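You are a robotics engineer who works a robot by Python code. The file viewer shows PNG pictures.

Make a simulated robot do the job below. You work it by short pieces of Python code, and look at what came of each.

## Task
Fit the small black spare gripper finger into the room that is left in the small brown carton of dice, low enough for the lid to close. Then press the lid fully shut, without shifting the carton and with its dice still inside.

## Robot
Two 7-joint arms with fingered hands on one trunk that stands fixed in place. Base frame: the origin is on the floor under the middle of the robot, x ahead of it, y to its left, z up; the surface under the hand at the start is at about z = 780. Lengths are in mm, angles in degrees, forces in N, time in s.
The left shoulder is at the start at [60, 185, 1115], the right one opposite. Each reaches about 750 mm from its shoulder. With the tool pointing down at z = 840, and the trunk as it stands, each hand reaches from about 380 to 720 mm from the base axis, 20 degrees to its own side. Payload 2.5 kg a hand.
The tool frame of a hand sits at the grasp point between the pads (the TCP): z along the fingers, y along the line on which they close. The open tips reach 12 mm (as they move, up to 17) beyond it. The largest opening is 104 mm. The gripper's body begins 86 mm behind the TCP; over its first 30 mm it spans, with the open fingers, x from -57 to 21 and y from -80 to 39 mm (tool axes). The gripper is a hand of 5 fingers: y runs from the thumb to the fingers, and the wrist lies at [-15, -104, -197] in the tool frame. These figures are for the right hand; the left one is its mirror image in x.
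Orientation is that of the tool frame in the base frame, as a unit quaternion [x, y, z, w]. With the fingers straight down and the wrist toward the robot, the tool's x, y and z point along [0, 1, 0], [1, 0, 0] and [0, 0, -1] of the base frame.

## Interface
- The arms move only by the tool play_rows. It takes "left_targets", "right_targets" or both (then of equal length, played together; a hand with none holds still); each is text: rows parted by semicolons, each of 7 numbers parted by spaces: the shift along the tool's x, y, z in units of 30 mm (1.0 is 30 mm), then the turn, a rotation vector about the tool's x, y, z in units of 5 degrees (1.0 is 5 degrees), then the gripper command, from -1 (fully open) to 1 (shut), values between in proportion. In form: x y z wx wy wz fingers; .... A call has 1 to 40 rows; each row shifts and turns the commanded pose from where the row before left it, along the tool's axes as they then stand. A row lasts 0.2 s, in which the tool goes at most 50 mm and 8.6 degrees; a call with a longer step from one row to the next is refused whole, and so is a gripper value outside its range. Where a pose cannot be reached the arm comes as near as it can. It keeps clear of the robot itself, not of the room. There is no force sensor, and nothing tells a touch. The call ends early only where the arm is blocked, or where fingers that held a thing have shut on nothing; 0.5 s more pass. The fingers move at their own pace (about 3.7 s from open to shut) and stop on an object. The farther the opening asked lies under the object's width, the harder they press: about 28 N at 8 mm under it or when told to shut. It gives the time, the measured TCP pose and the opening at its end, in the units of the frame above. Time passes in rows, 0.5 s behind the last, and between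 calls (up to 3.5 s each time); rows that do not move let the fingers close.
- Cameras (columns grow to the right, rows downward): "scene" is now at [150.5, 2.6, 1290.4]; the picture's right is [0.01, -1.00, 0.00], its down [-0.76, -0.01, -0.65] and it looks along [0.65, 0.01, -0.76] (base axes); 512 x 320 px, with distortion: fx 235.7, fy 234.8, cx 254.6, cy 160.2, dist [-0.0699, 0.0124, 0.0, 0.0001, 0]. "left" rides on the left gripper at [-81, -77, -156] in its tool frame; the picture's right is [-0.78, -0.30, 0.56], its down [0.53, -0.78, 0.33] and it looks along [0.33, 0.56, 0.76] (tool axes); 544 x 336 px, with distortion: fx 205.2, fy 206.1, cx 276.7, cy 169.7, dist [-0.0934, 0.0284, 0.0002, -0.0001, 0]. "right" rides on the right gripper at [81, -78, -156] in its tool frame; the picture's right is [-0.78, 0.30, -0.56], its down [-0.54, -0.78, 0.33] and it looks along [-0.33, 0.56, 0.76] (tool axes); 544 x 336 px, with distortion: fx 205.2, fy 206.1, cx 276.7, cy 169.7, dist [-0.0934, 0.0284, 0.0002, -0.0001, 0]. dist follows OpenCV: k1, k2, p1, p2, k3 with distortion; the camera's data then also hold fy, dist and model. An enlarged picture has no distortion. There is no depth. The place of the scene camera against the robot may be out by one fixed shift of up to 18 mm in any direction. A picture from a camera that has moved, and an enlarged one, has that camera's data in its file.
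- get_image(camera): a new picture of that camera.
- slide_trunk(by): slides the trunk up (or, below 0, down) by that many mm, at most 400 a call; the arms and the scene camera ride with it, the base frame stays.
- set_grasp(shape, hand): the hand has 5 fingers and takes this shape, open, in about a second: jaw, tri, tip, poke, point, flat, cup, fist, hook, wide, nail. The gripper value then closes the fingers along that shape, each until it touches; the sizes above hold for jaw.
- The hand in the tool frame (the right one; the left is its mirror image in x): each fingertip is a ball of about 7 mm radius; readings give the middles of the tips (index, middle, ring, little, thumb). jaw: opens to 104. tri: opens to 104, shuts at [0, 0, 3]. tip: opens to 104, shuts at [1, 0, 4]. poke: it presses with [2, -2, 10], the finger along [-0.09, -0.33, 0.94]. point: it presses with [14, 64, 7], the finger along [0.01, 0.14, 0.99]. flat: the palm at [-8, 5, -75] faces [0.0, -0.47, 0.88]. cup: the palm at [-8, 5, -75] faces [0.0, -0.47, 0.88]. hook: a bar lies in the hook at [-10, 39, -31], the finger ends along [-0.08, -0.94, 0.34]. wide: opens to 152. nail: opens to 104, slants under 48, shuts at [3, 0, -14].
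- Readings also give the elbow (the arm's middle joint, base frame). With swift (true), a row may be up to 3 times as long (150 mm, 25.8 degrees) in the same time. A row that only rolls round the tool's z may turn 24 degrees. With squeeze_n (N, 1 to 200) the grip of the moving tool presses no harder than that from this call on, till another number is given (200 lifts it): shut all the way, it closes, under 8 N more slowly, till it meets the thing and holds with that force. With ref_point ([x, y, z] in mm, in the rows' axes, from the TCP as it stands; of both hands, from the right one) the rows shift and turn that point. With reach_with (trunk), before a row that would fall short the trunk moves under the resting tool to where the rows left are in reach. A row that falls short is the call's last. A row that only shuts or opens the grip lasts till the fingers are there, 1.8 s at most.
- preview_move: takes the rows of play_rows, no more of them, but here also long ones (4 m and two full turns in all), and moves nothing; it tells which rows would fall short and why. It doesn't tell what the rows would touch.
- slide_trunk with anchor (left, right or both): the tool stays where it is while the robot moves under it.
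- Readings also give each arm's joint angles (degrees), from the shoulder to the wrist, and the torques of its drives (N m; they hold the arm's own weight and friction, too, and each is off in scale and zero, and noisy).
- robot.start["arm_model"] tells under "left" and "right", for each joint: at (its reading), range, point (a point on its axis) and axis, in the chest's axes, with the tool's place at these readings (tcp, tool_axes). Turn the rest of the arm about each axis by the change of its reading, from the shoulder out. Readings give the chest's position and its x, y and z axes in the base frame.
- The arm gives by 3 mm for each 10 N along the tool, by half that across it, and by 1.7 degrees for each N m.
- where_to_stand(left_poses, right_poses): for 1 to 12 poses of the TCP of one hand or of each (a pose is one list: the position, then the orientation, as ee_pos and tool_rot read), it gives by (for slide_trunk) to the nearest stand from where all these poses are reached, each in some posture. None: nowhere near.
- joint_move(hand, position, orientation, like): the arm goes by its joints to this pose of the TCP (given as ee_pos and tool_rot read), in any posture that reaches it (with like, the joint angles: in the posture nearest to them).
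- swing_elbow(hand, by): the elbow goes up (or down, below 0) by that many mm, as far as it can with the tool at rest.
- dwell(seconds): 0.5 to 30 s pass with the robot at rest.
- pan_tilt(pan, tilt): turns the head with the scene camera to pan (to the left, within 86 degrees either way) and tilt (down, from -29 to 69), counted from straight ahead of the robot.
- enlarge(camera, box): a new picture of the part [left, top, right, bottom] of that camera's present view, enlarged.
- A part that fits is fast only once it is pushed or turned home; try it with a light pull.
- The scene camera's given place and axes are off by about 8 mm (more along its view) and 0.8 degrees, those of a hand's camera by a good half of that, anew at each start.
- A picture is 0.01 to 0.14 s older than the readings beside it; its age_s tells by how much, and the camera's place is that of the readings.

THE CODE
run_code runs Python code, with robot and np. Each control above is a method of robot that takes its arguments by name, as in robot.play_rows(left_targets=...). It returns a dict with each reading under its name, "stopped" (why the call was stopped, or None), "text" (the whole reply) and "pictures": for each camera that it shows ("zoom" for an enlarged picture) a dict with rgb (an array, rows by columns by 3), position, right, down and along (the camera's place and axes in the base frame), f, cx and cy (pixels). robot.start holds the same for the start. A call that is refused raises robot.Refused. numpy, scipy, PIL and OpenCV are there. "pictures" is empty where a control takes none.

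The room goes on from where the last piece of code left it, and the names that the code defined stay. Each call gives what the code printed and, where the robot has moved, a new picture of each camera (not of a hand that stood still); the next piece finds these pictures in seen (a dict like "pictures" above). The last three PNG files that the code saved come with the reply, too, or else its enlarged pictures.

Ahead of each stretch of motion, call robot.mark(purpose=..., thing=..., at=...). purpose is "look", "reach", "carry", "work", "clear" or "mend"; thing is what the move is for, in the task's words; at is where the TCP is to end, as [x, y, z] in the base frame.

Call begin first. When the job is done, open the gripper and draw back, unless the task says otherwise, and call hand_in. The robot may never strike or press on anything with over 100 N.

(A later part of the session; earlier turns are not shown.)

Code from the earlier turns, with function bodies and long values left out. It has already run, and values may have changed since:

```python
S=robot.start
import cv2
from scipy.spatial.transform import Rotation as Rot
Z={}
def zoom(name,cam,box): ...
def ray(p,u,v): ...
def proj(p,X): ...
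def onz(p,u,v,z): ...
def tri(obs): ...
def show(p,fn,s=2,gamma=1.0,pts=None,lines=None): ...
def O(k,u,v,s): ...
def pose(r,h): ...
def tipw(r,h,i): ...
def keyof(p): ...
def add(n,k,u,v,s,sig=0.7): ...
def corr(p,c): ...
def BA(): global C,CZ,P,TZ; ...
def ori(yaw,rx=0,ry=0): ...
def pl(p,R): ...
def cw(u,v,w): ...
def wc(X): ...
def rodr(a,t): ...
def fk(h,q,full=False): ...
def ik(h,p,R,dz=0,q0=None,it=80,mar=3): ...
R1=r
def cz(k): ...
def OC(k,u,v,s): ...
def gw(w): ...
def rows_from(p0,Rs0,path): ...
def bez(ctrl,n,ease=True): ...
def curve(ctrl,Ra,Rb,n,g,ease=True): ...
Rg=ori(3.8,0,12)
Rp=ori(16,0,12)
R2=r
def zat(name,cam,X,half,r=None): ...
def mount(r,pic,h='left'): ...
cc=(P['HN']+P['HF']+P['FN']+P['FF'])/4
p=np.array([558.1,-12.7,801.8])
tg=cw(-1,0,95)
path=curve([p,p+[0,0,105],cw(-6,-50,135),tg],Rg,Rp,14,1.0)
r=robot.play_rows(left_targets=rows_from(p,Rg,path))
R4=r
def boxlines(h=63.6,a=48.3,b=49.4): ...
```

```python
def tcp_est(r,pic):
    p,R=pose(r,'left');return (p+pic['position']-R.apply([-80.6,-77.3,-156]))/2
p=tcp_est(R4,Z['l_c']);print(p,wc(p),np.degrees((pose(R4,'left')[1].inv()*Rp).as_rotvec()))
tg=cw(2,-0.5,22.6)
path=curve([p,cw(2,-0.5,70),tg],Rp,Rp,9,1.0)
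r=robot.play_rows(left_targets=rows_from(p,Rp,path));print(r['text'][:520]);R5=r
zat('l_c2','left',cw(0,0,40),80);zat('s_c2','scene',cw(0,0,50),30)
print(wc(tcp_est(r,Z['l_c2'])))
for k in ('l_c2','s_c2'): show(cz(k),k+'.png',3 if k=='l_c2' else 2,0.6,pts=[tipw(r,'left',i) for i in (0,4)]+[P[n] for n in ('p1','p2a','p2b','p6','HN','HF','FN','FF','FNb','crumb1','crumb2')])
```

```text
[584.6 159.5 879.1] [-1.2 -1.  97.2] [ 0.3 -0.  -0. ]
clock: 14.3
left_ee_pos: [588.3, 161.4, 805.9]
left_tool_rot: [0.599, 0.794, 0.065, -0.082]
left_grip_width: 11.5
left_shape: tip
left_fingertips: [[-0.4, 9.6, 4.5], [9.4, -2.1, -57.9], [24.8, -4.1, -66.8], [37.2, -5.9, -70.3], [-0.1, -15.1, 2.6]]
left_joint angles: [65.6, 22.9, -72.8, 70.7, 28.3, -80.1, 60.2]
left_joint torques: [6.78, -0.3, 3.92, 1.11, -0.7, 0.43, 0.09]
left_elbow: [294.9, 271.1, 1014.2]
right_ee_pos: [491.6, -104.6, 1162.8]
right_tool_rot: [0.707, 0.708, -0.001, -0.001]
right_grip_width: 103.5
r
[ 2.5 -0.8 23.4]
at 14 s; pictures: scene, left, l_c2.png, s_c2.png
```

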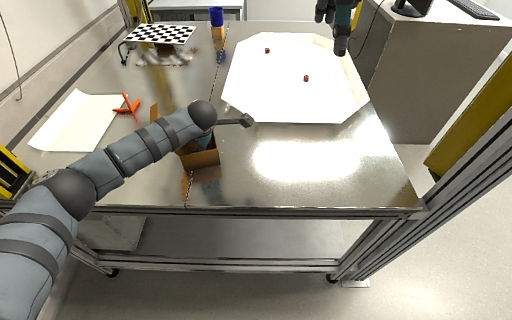

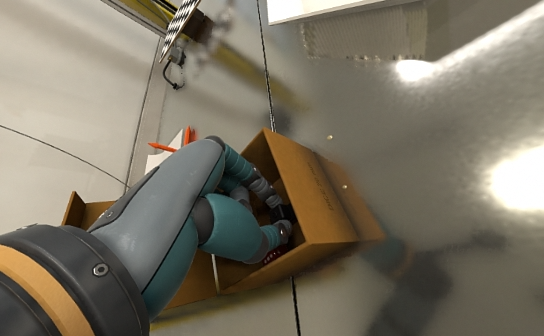

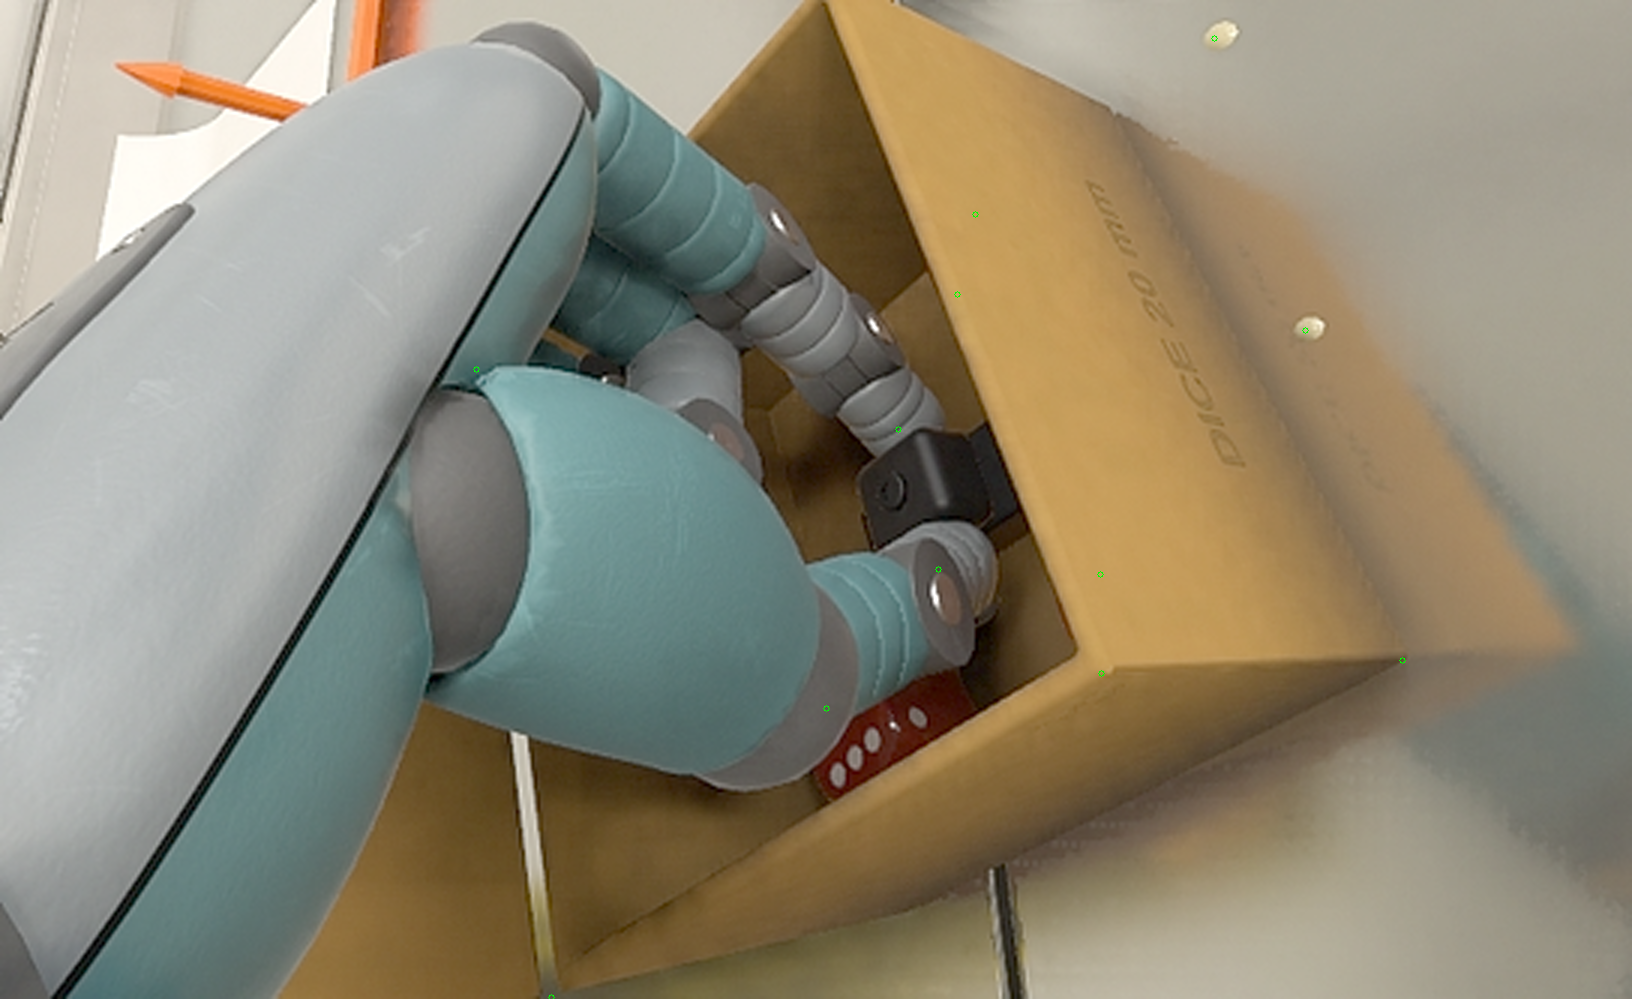

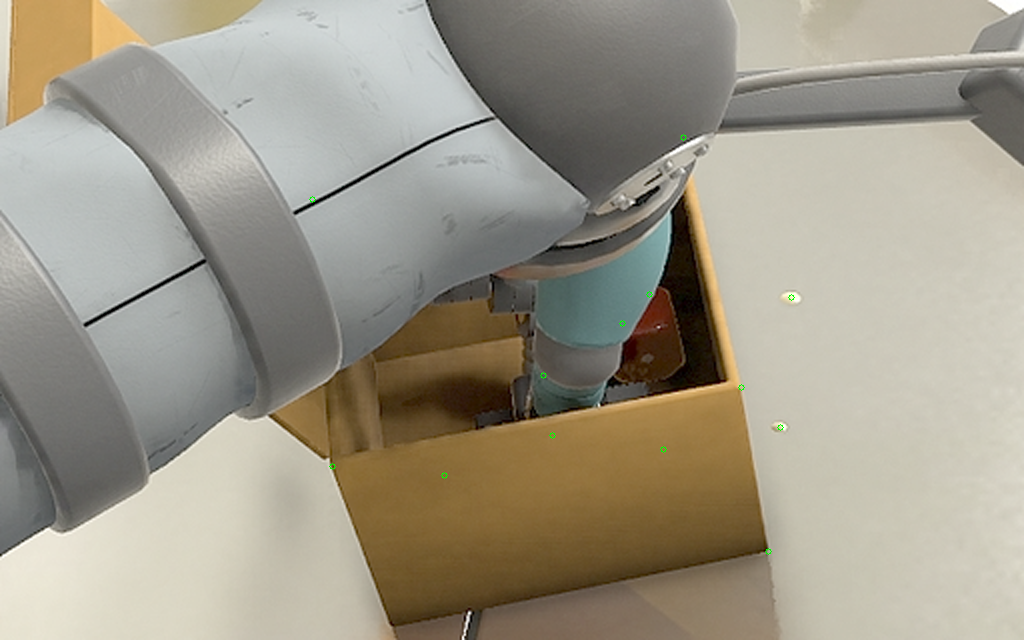

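```python
p=tcp_est(R5,Z['l_c2']);p1=p+cw(-1,0,-0.6)-cc;tg=cw(1,2,125)
robot.mark(purpose='clear',thing='small black spare gripper finger',at=[round(float(a)) for a in tg])
G=gw(27)
path=[(p1,Rp,1.0),(p1,Rp,G)]+curve([p1,p1+[0,0,60],tg],Rp,Rp,7,G)
r=robot.play_rows(left_targets=rows_from(p,Rp,path));print(r['text'][:520]);R6=r
zat('l_c3','left',cw(0,0,40),55);zat('s_c3','scene',cw(0,0,50),30)
print(wc(tcp_est(r,Z['l_c3'])))
for k in ('l_c3','s_c3'): show(cz(k),k+'.png',3 if k=='l_c3' else 2,0.6,pts=[P[n] for n in ('p1','p2a','p2b','p6','HN','HF','FN','FF','FNb','crumb1','crumb2')])
```

```text
clock: 17.9
left_ee_pos: [585.5, 160.3, 903.9]
left_tool_rot: [0.601, 0.792, 0.065, -0.083]
left_grip_width: 26.6
left_shape: tip
left_fingertips: [[-0.1, 21.3, 4.0], [8.1, -4.1, -48.7], [25.4, -7.0, -56.2], [36.4, -8.7, -61.9], [0.0, -21.8, 3.3]]
left_joint angles: [75.5, 25.1, -69.1, 77.6, 35.5, -92.0, 55.8]
left_joint torques: [8.56, -0.04, 4.98, 1.18, -1.14, 0.21, 0.0]
left_elbow: [305.5, 283.7, 1056.9]
right_ee_pos: [491.7, -103.6, 1161.7]
right_tool_rot: [0.707, 0.708, -0.001, -0.001]
right_grip_width: 103.5

[  0.4  -0.  121.7]
at 18 s; pictures: scene, left, l_c3.png, s_c3.png
```

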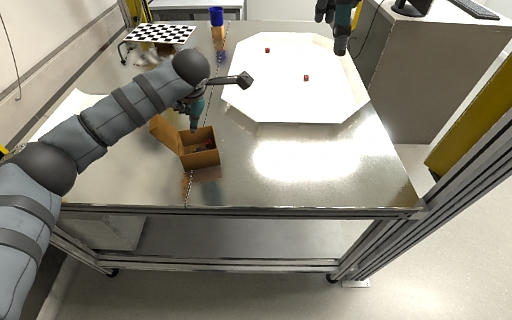

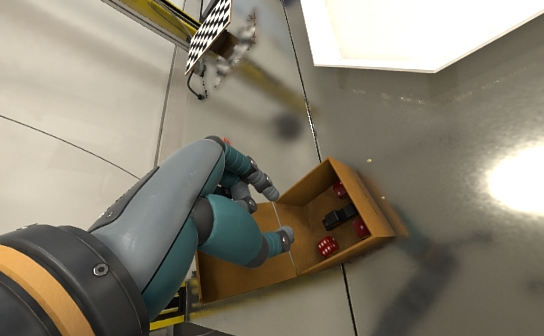

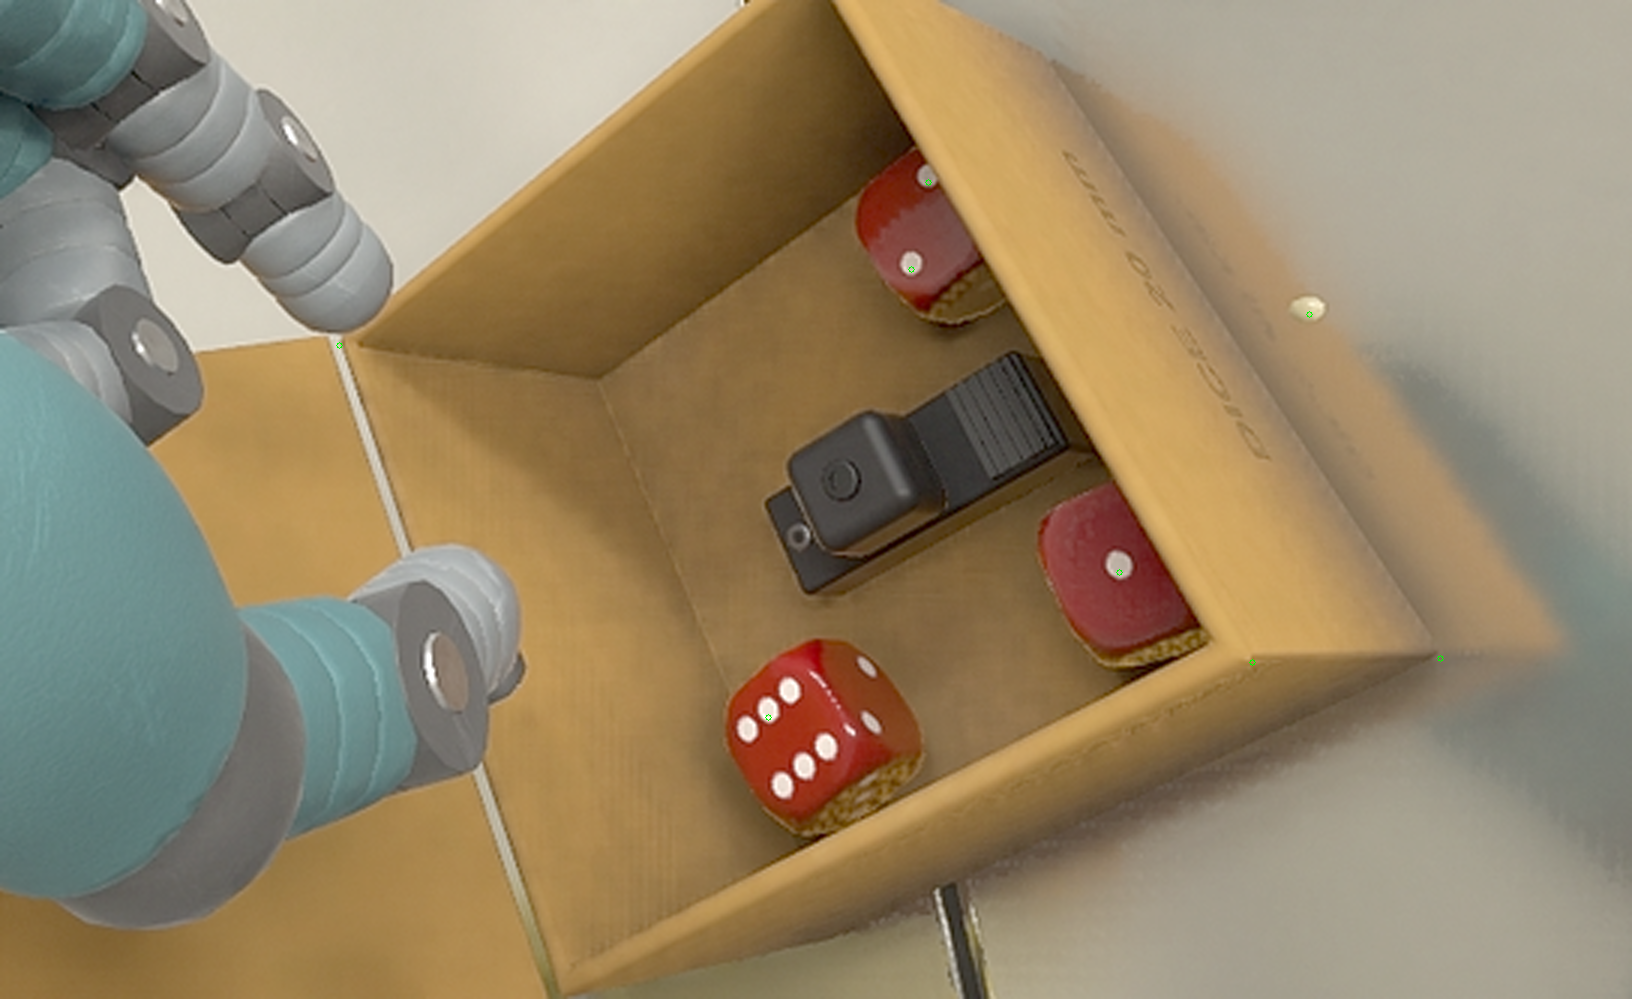

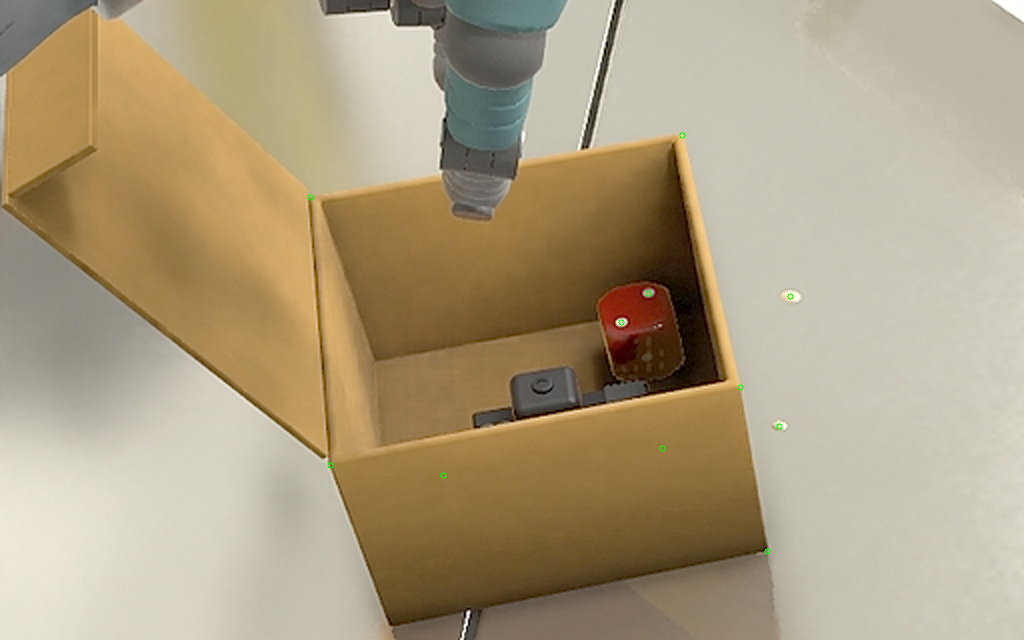

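```python
def OB_(k,u,v,s): return (CZ[k] if k in CZ else cz(k),(u+.5)/s-.5,(v+.5)/s-.5)
for n,o in {'lowN_out':[('s_b',688,713,3),('r_b',250,579,3),('l_g3',423,853,3)],'lowF_in':[('s_b',667,401,3),('r_b',618,62,3),('l_c3',331,343,3)],
 'flapN_in':[('s_b',427,357,3),('r_lid',168,530,3)],'knob':[('l_c3',841,486,3),('s_c3',541,383,2)]}.items():
    X,e=tri([OB_(*a) for a in o]);print(n,wc(X),e)
for n in ['HN','HF','FN','FF','lidN','lidF','flapN','flapF']: print(n,wc(P[n]))
```

```text
lowN_out [-48.7  50.3  66.1] [0.3, 0.2, 0.1]
lowF_in [48.4 49.  66.8] [0.5, 0.3, 0.6]
flapN_in [-46.6  72.2 167.5] [0.1, 0.1]
knob [-0.2 -0.  28.7] [0.3, 0.3]
HN [-48.4  49.7  63.8]
HF [48.4 49.2 64.2]
FN [-48.3 -49.4  63.7]
FF [ 48.3 -49.5  63.4]
lidN [-48.2  93.9 158.4]
lidF [ 48.4  93.6 158.5]
flapN [-46.2  72.9 169.2]
flapF [ 46.5  73.  168.9]
at 18 s; pictures: none, as the robot has not moved
```

```python
HV,HW=49.4,66.4
def lidpose(th,rho=86,off=9,u=5):
    t=np.radians(th);Q=ori(16,0,-35*np.clip(th,0,115)/115)
    c=cw(u,HV-rho*np.cos(t)+off*np.sin(t),HW+rho*np.sin(t)+off*np.cos(t))
    return c-Q.apply([0,0,3.5]),Q,G
p=tcp_est(R6,Z['l_c3']);Rn=pose(R6,'left')[1]
pre,Qp,_=lidpose(115.2,off=23)
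app=curve([p,cw(0,5,215),cw(3,130,255),cw(5,140,170),pre],Rn,Qp,15,G)
first=[lidpose(a) for a in (118,112,107)]
rest=[lidpose(a) for a in np.linspace(107,0,15)[1:]]
print(robot.preview_move(left_targets=rows_from(p,Rn,app+first+rest))['text'])
balls=np.array([[0,21,4,7],[0,-22,3,10],[-2,26,-14,9],[-5,29,-38,10],[-11,29,-80,13],[0,-29,-19,13],[-4,-30,-50,14],[11,30,-32,11],[10,3,-32,10],[30,25,-38,11],[27,-2,-40,10],[47,16,-47,10],[41,-2,-48,10],[45,15,-85,15],[40,-30,-110,20],[15,-70,-150,45],[-81,-77,-156,25]])
lp=np.array([cw(u,*(np.array(a)+(np.array(b)-a)*s)) for a,b in [((50,66),(93.8,158.4)),((93.8,158.4),(72.5,169))] for s in np.linspace(0,1,30) for u in np.linspace(-48,48,25)])
q=R6['left_joint angles']
for x,Q,g in app+first:
    B=x+Q.apply(balls[:,:3]);d=np.linalg.norm(B[:,None]-lp[None],axis=2).min(1)-balls[:,3]
    q,e=ik('left',x,Q,0,q);print(wc(x),round(d.min(),1),d.argmin(),q,round(e,1))
```

```text
every row is in reach
left fingertips at the last pose, as now bent (base frame): [[621.0, 134.0, 858.0], [595.0, 135.0, 910.0], [587.0, 150.0, 918.0], [583.0, 161.0, 924.0], [580.0, 122.0, 859.0]]
[  0.4   0.5 127.8] 27.5 11 [ 75.6  25.2 -68.1  76.7  36.1 -91.2  54.8] 0.0
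[  0.4   2.2 137.6] 28.3 11 [ 75.8  26.5 -66.1  78.1  37.1 -91.4  54.6] 0.1
[  0.4   6.1 150.4] 31.4 11 [ 75.7  28.3 -63.4  79.9  38.6 -91.4  54.1] 0.2
[  0.5  13.2 164.9] 36.3 9 [ 75.4  30.6 -59.8  81.8  40.4 -91.4  53.3] 0.8
[  0.7  23.9 179.6] 39.1 1 [ 74.1  33.6 -55.2  84.4  42.3 -91.2  52.3] 0.0
[  1.1  38.5 193. ] 30.1 1 [ 71.4  36.2 -48.2  86.4  43.6 -91.4  50. ] 0.0
[  1.5  56.4 203.4] 25.4 1 [ 69.3  39.8 -43.2  87.9  47.  -90.   48.3] 0.4
[  2.2  76.7 208.7] 26.9 1 [ 66.2  43.4 -38.   88.7  50.7 -87.8  46.2] 0.9
[  2.9  97.2 206.7] 31.7 1 [ 61.9  47.  -32.8  89.   54.5 -84.6  43.9] 1.2
[  3.7 113.4 195.8] 29.3 1 [ 56.4  49.9 -28.3  88.9  58.1 -80.2  41.9] 1.4
[  4.3 121.2 179.4] 21.9 1 [ 50.7  51.6 -24.9  88.6  61.  -75.1  40.4] 1.2
[  4.7 121.4 163.4] 16.3 1 [ 45.6  52.3 -22.6  88.5  63.1 -70.3  39.7] 0.3
[  4.9 117.6 150.6] 14.6 1 [ 42.1  51.9 -21.   88.2  64.2 -66.8  39.2] 0.0
[  5.  112.7 141.9] 13.7 1 [ 40.1  51.5 -20.6  87.8  65.2 -64.1  39.1] 0.0
[  5.  108.8 137.3] 12.2 1 [ 39.1  51.1 -20.4  87.6  65.7 -62.6  39. ] 0.0
[  5.   99.7 141. ] 2.4 1 [ 40.4  50.4 -21.6  88.2  64.5 -63.1  40.8] 0.0
[  5.   91.9 145.7] -6.4 1 [ 42.4  49.9 -23.4  88.8  63.  -64.3  42.7] 0.0
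[  5.  85. 149.] -7.0 2 [ 44.7  49.4 -25.6  89.4  61.2 -65.6  44.5] 0.0
at 18 s; pictures: scene
```

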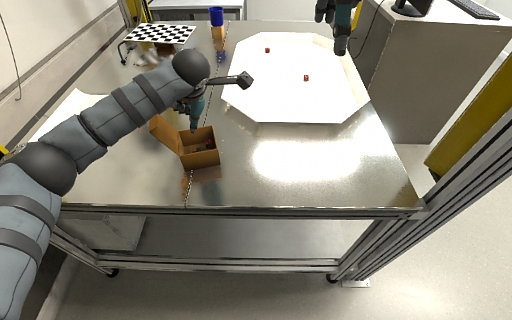

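```python
sc=corr(S['pictures']['scene'],C[0]);post=[onz(sc,u,v,782) for u,v in [(34,172),(14,199)]];print(post)
assert min(a[1] for a in post)>500
robot.mark(purpose='work',thing='lid of the small brown carton of dice',at=[round(float(a)) for a in first[-1][0]])
r=robot.play_rows(left_targets=rows_from(p,Rn,app+first));print(r['text'][:520]);R7=r
zat('l_c4','left',cw(0,30,80),75);zat('s_c4','scene',cw(0,20,80),42);zat('r_c4','right',cw(0,20,80),55)
print(wc(tcp_est(r,Z['l_c4'])))
for k in ('l_c4','s_c4','r_c4'): show(cz(k),k+'.png',2,0.6,pts=[P[n] for n in ('HN','HF','FN','FF','FNb','HNb','crumb1','crumb2','lidN','lidF','flapN','flapF')])
```

```text
[array([513.9, 637.6, 782. ]), array([424.1, 637.6, 782. ])]
clock: 22.5
left_ee_pos: [566.4, 244.4, 932.4]
left_tool_rot: [0.575, 0.768, -0.17, 0.225]
left_grip_width: 26.6
left_shape: tip
left_fingertips: [[-0.1, 21.3, 4.0], [8.1, -4.1, -48.7], [25.4, -7.0, -56.2], [36.4, -8.7, -61.9], [0.0, -21.8, 3.3]]
left_joint angles: [53.0, 57.7, -41.6, 91.0, 68.0, -57.7, 50.5]
left_joint torques: [7.21, 3.22, 6.34, 2.38, -0.15, 0.85, 0.02]
left_elbow: [192.7, 406.8, 1033.9]
right_ee_pos: [491.5, -101.8, 1162.3]
right_tool_rot: [0.707, 0.708, -0.001, -0.001]
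right_grip_width: 103.5
r
[  5.   85.4 150.2]
at 23 s; pictures: scene, left, l_c4.png, s_c4.png, r_c4.png
```

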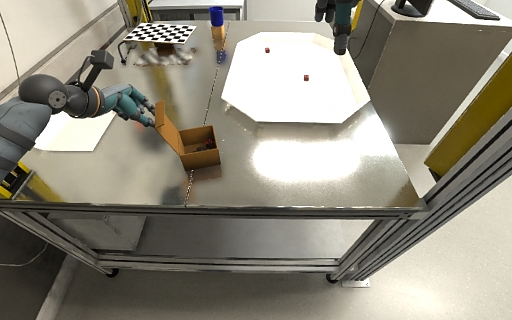

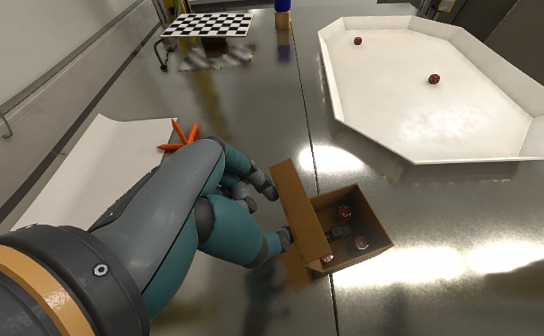

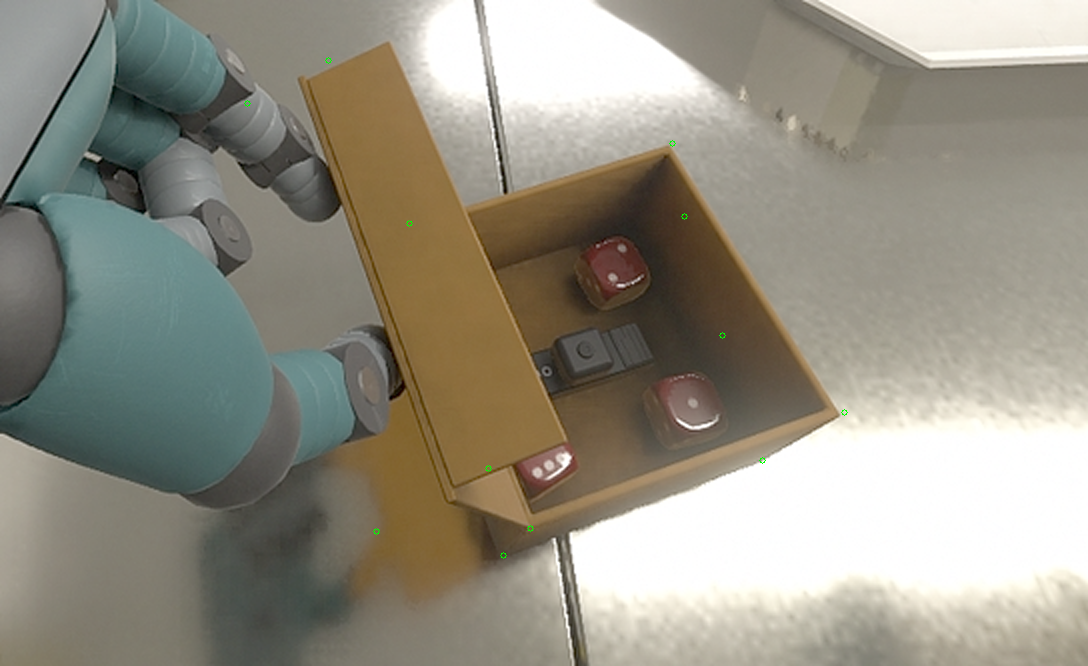

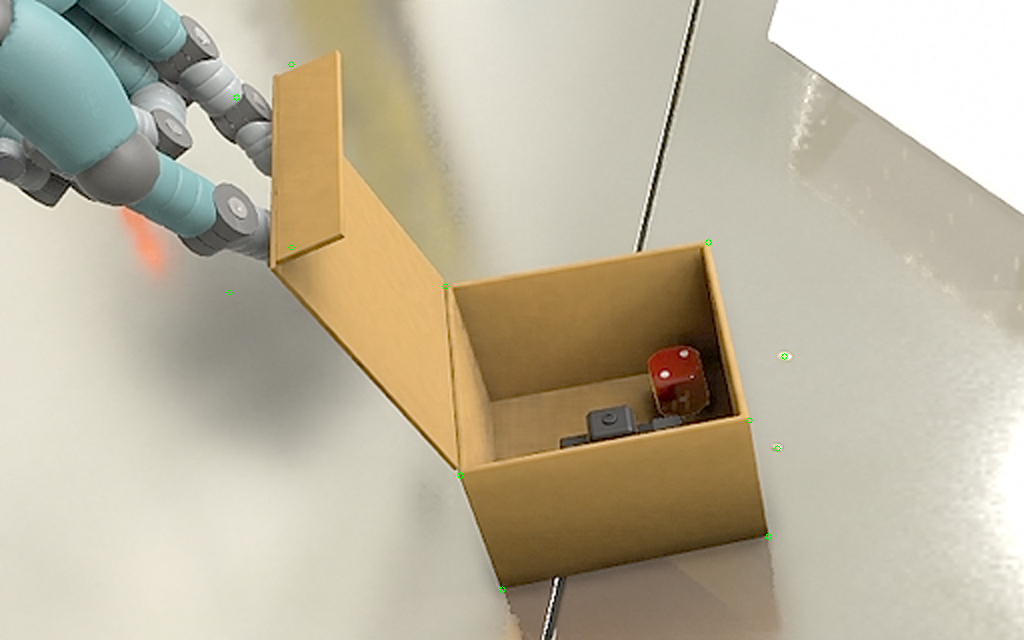

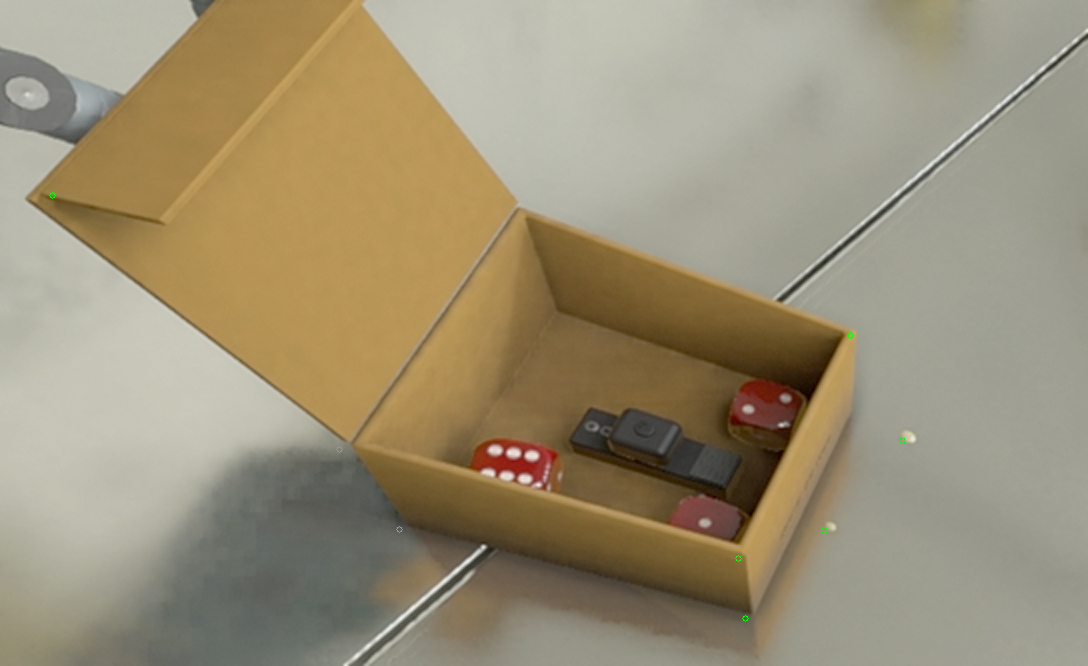

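```python
def crop(k,X,h=14):
    c=proj(cz(k),X);return c
def shift_check(name):
    zat(name,'scene',cw(0,20,80),42)
    a=cv2.cvtColor(Z['s_c4']['rgb'],cv2.COLOR_RGB2GRAY);b=cv2.cvtColor(Z[name]['rgb'],cv2.COLOR_RGB2GRAY);out=[]
    for n in ('FNb','HNb'):
        ca=proj(cz('s_c4'),P[n]);cb=proj(cz(name),P[n]);T=cv2.getRectSubPix(a,(25,25),tuple(map(float,ca)));I=cv2.getRectSubPix(b,(65,65),tuple(map(float,cb)))
        _,s,_,l=cv2.minMaxLoc(cv2.matchTemplate(I,T,cv2.TM_CCOEFF_NORMED));out.append((l[0]-20,l[1]-20,round(s,2)))
    return out
robot.mark(purpose='work',thing='lid of the small brown carton of dice',at=[round(float(a)) for a in lidpose(0)[0]])
p=tcp_est(R7,Z['l_c4']);Rn=first[-1][1]
path=[lidpose(a) for a in np.linspace(107,80,5)[1:]]
r=robot.play_rows(left_targets=rows_from(p,Rn,path));o=shift_check('s_c5');print(o)
if all(abs(a)<=3 and abs(b)<=3 for a,b,s in o):
    Rn=path[-1][1];path=[lidpose(a) for a in np.linspace(80,15,10)[1:]]
    r=robot.play_rows(left_targets=rows_from(pose(r,'left')[0],Rn,path));print(shift_check('s_c5'))
R8=r;print(r['text'][:450])
zat('l_c5','left',cw(0,-10,60),75);zat('r_c5','right',cw(0,0,60),45)
print(wc(tcp_est(r,Z['l_c5'])),wc(path[-1][0]))
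for k in ('l_c5','s_c5','r_c5'): show(cz(k),k+'.png',2,0.6,pts=[P[n] for n in ('HN','HF','FN','FF','FNb','HNb','crumb1','crumb2')])
```

```text
[(0, 0, 1.0), (0, 0, 0.99)]
[(0, 0, 0.99), (0, 0, 0.99)]
clock: 26.2
left_ee_pos: [601.3, 132.9, 882.2]
left_tool_rot: [0.601, 0.798, -0.022, 0.03]
left_grip_width: 26.6
left_shape: tip
left_fingertips: [[-0.1, 21.3, 4.0], [8.1, -4.1, -48.7], [25.4, -7.0, -56.2], [36.4, -8.7, -61.9], [0.0, -21.8, 3.3]]
left_joint angles: [69.0, 27.3, -62.7, 78.6, 37.6, -80.0, 61.3]
left_joint torques: [8.42, 1.08, 5.53, 2.65, -0.83, 0.44, -0.01]
left_elbow: [296.0, 293.9, 1032.7]
right_ee_pos: [492.6, -103.4, 1162.2]
r
[  6.7 -31.7 100. ] [  5.  -31.1 100.8]
at 26 s; pictures: scene, left, l_c5.png, s_c5.png, r_c5.png
```

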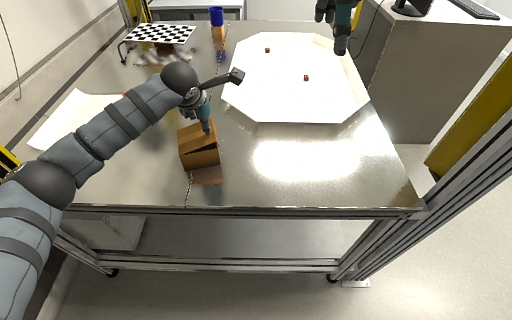

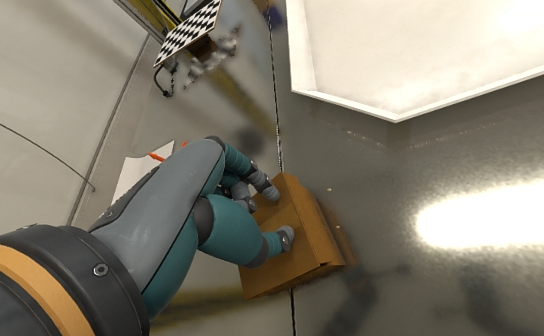

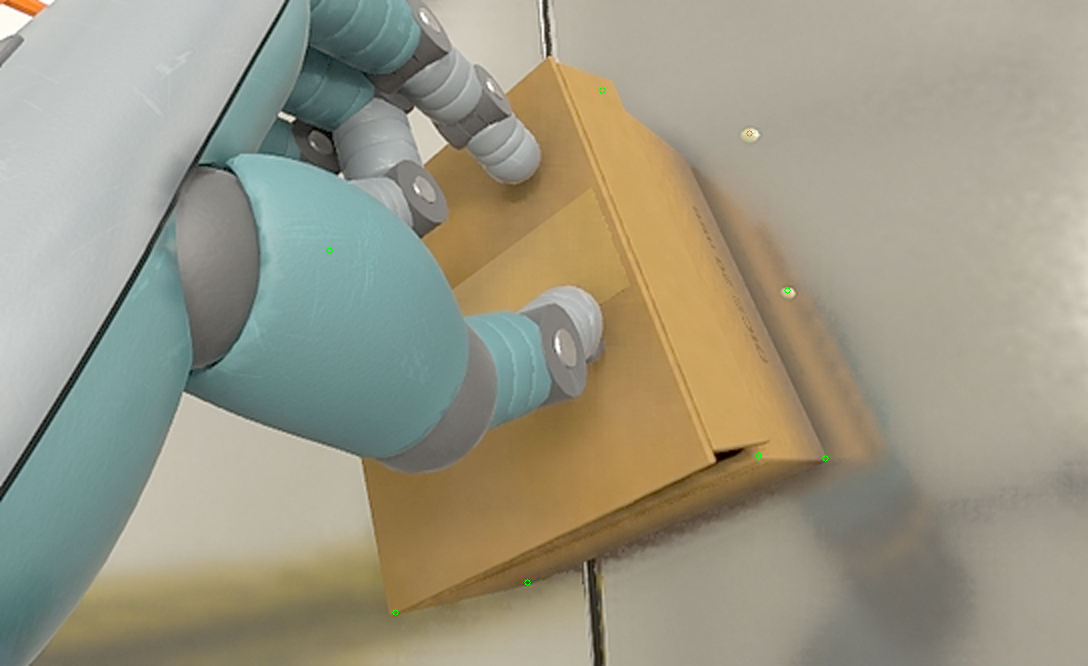

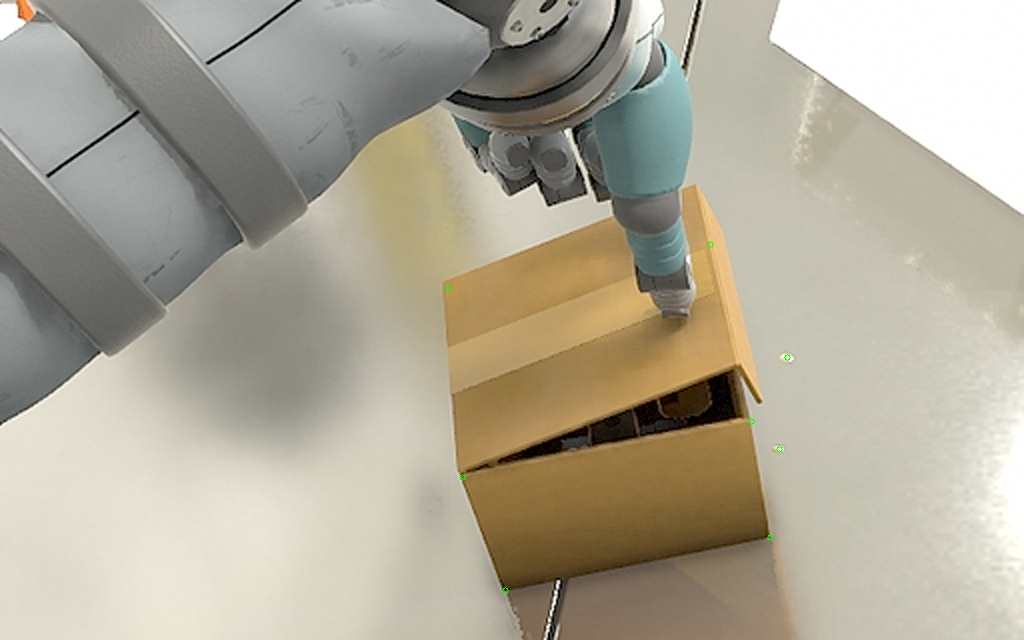

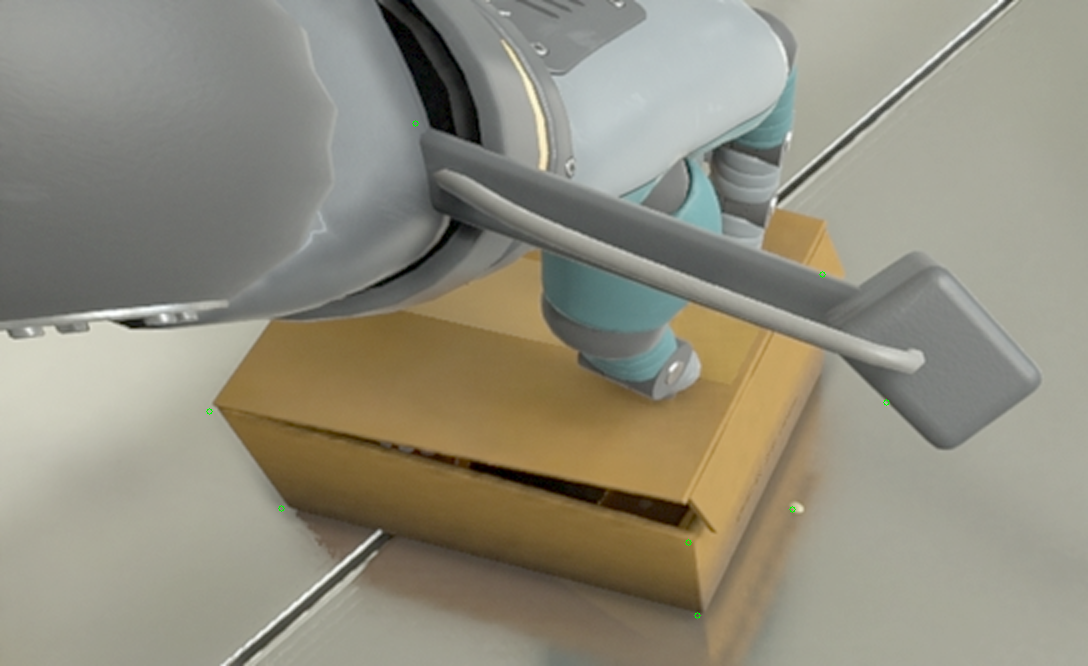

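```python
X,e=tri([OC('l_c5',714,461,2),OC('s_c5',739,364,2),OC('r_c5',690,501,2)]);x=wc(X);print(x,e)
th=np.degrees(np.arctan2(x[2]-HW-0.9,HV-x[1]));print(th,np.hypot(x[2]-HW-.9,HV-x[1]))
for i in (0,4):
    t=wc(tipw(R8,'left',i));print(t,(t[1]-HV)*np.sin(np.radians(th))+(t[2]-HW)*np.cos(np.radians(th)))
```

```text
[-48.4 -49.4  92.9] [1.0, 0.8, 1.6]
14.529600532444483 102.09771121953648
[ 28.9 -31.6  96.3] 8.610600520114236
[-14.2 -31.4  96.9] 9.271446904973494
at 26 s; pictures: none, as the robot has not moved
```

```python
p=tcp_est(R8,Z['l_c5']);Rn=path[-1][1]
path=[lidpose(a,u=6.5) for a in (11,7,4,1.5,0)];e0=path[-1]
path+=[(e0[0]-[0,0,d],e0[1],G) for d in (2,4)]
r=robot.play_rows(left_targets=rows_from(p,Rn,path));R9=r;print(r['stopped'],r['text'][:450]);print(shift_check('s_c6'))
zat('l_c6','left',cw(0,-10,60),75);zat('s_c7','scene',cw(-30,0,50),20);zat('r_c6','right',cw(-20,0,60),35)
print(wc(tcp_est(r,Z['l_c6'])),wc(path[-1][0]))
for k in ('l_c6','s_c7','r_c6'): show(cz(k),k+'.png',2,0.6,pts=[P[n] for n in ('FNb','HNb','crumb1','crumb2')])
```

```text
None clock: 27.8
left_ee_pos: [602.8, 127.1, 859.7]
left_tool_rot: [0.6, 0.8, 0.002, 0.0]
left_grip_width: 27.2
left_shape: tip
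left_fingertips: [[-0.4, 19.5, 3.5], [8.1, -4.1, -48.7], [25.4, -7.0, -56.2], [36.4, -8.7, -61.9], [0.0, -21.8, 3.3]]
left_joint angles: [68.3, 23.7, -65.5, 74.2, 34.0, -79.8, 61.2]
left_joint torques: [5.98, -0.12, 3.54, 0.92, -0.43, 0.31, -0.09]
left_elbow: [300.7, 275.6, 1027.1]
right_ee_pos: [490.9, -103.8, 1163.0]
right_
[(0, 0, 0.99), (0, 0, 0.99)]
[  7.  -36.9  77.8] [  6.5 -36.6  74.9]
at 28 s; pictures: scene, left, l_c6.png, s_c7.png, r_c6.png
```

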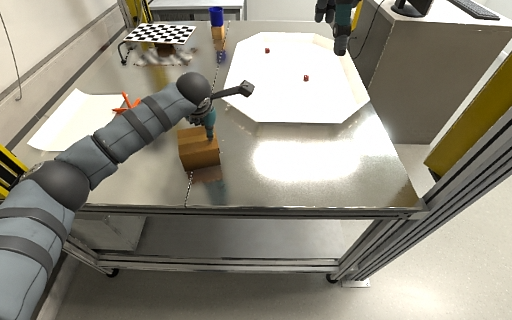

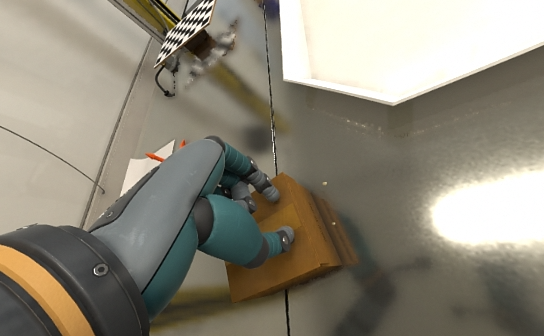

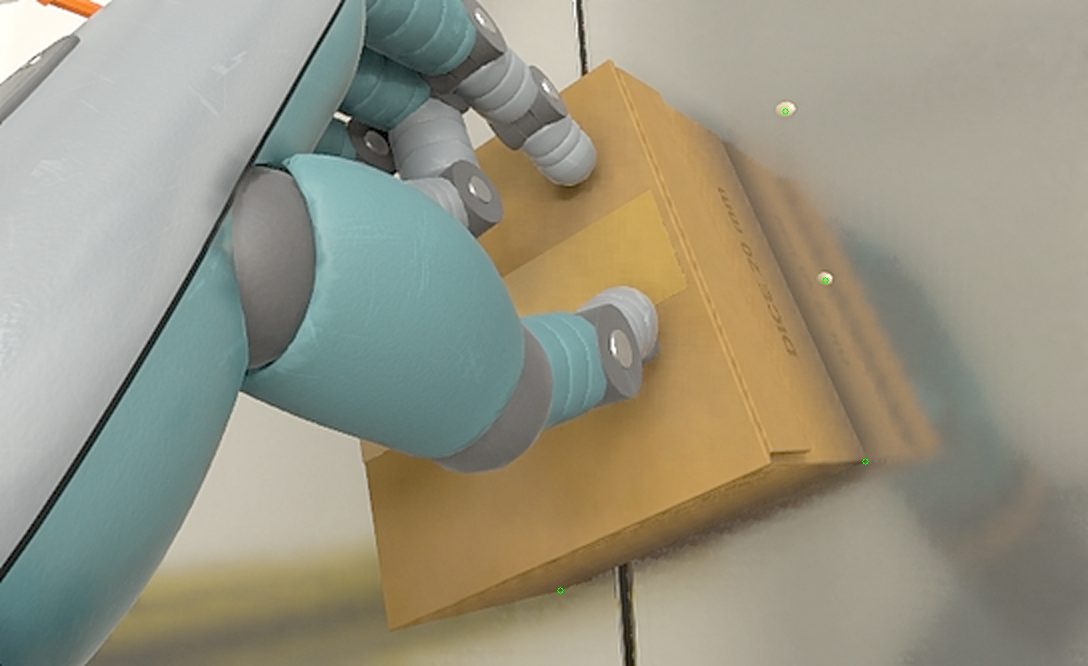

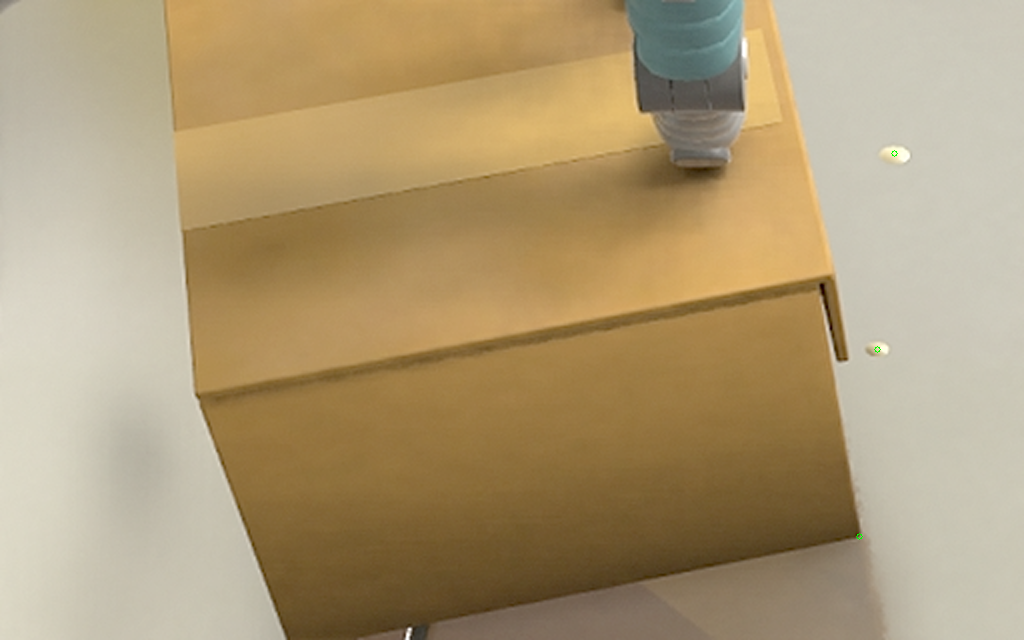

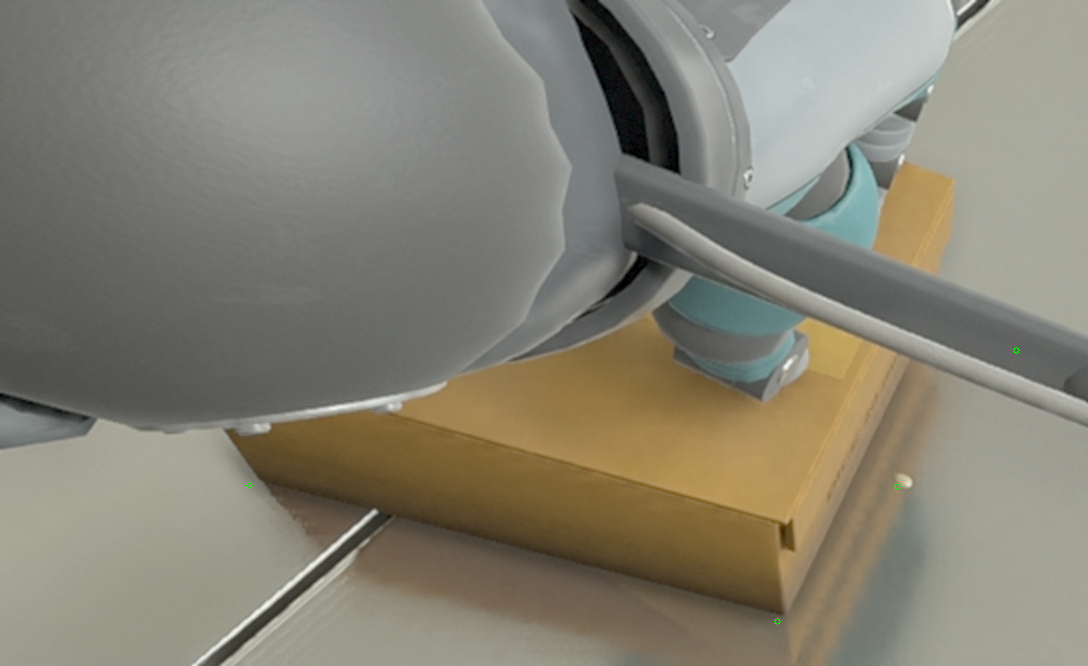

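```python
X,e=tri([OC('l_c6',771,461,2),OC('s_c7',833,274,2),OC('r_c6',789,520,2)]);print('lid corner pressed',wc(X),e)
p=path[-1][0];Rn=path[-1][1];tg=np.array([500,240,985.])
robot.mark(purpose='clear',thing='lid of the small brown carton of dice',at=[500,240,985])
pa=curve([p,p+[0,0,75],tg],Rn,ori(10),10,-1.0);pa=[(x,Q,G if i<2 else -1.0) for i,(x,Q,g) in enumerate(pa)]
r=robot.play_rows(left_targets=rows_from(p,Rn,pa));R10=r;print(r['stopped'],r['text'][:300]);print(shift_check('s_c8'))
zat('s_c9','scene',cw(-30,0,50),20);zat('r_c9','right',cw(0,0,40),35);zat('l_c9','left',cw(0,0,40),55)
for k in ('l_c9','s_c9','r_c9'): show(cz(k),k+'.png',2,0.6,pts=[P[n] for n in ('FNb','HNb','crumb1','crumb2')]+[X])
```

```text
lid corner pressed [-47.  -52.5  65.9] [0.9, 0.6, 1.4]
None clock: 30.3
left_ee_pos: [499.0, 239.5, 984.6]
left_tool_rot: [0.642, 0.767, 0.0, 0.001]
left_grip_width: 97.8
left_shape: tip
left_fingertips: [[-0.2, 58.2, 1.4], [8.4, -3.0, -47.7], [25.4, -7.0, -56.2], [36.4, -8.7, -61.9], [0.4, -59.1, 0.4]]
left_joint angles: [72.4, 55.2, -51.9, 108.4, 56.1, -93
[(0, 0, 0.99), (0, 0, 1.0)]
at 33 s; pictures: scene, left, l_c9.png, s_c9.png, r_c9.png
```

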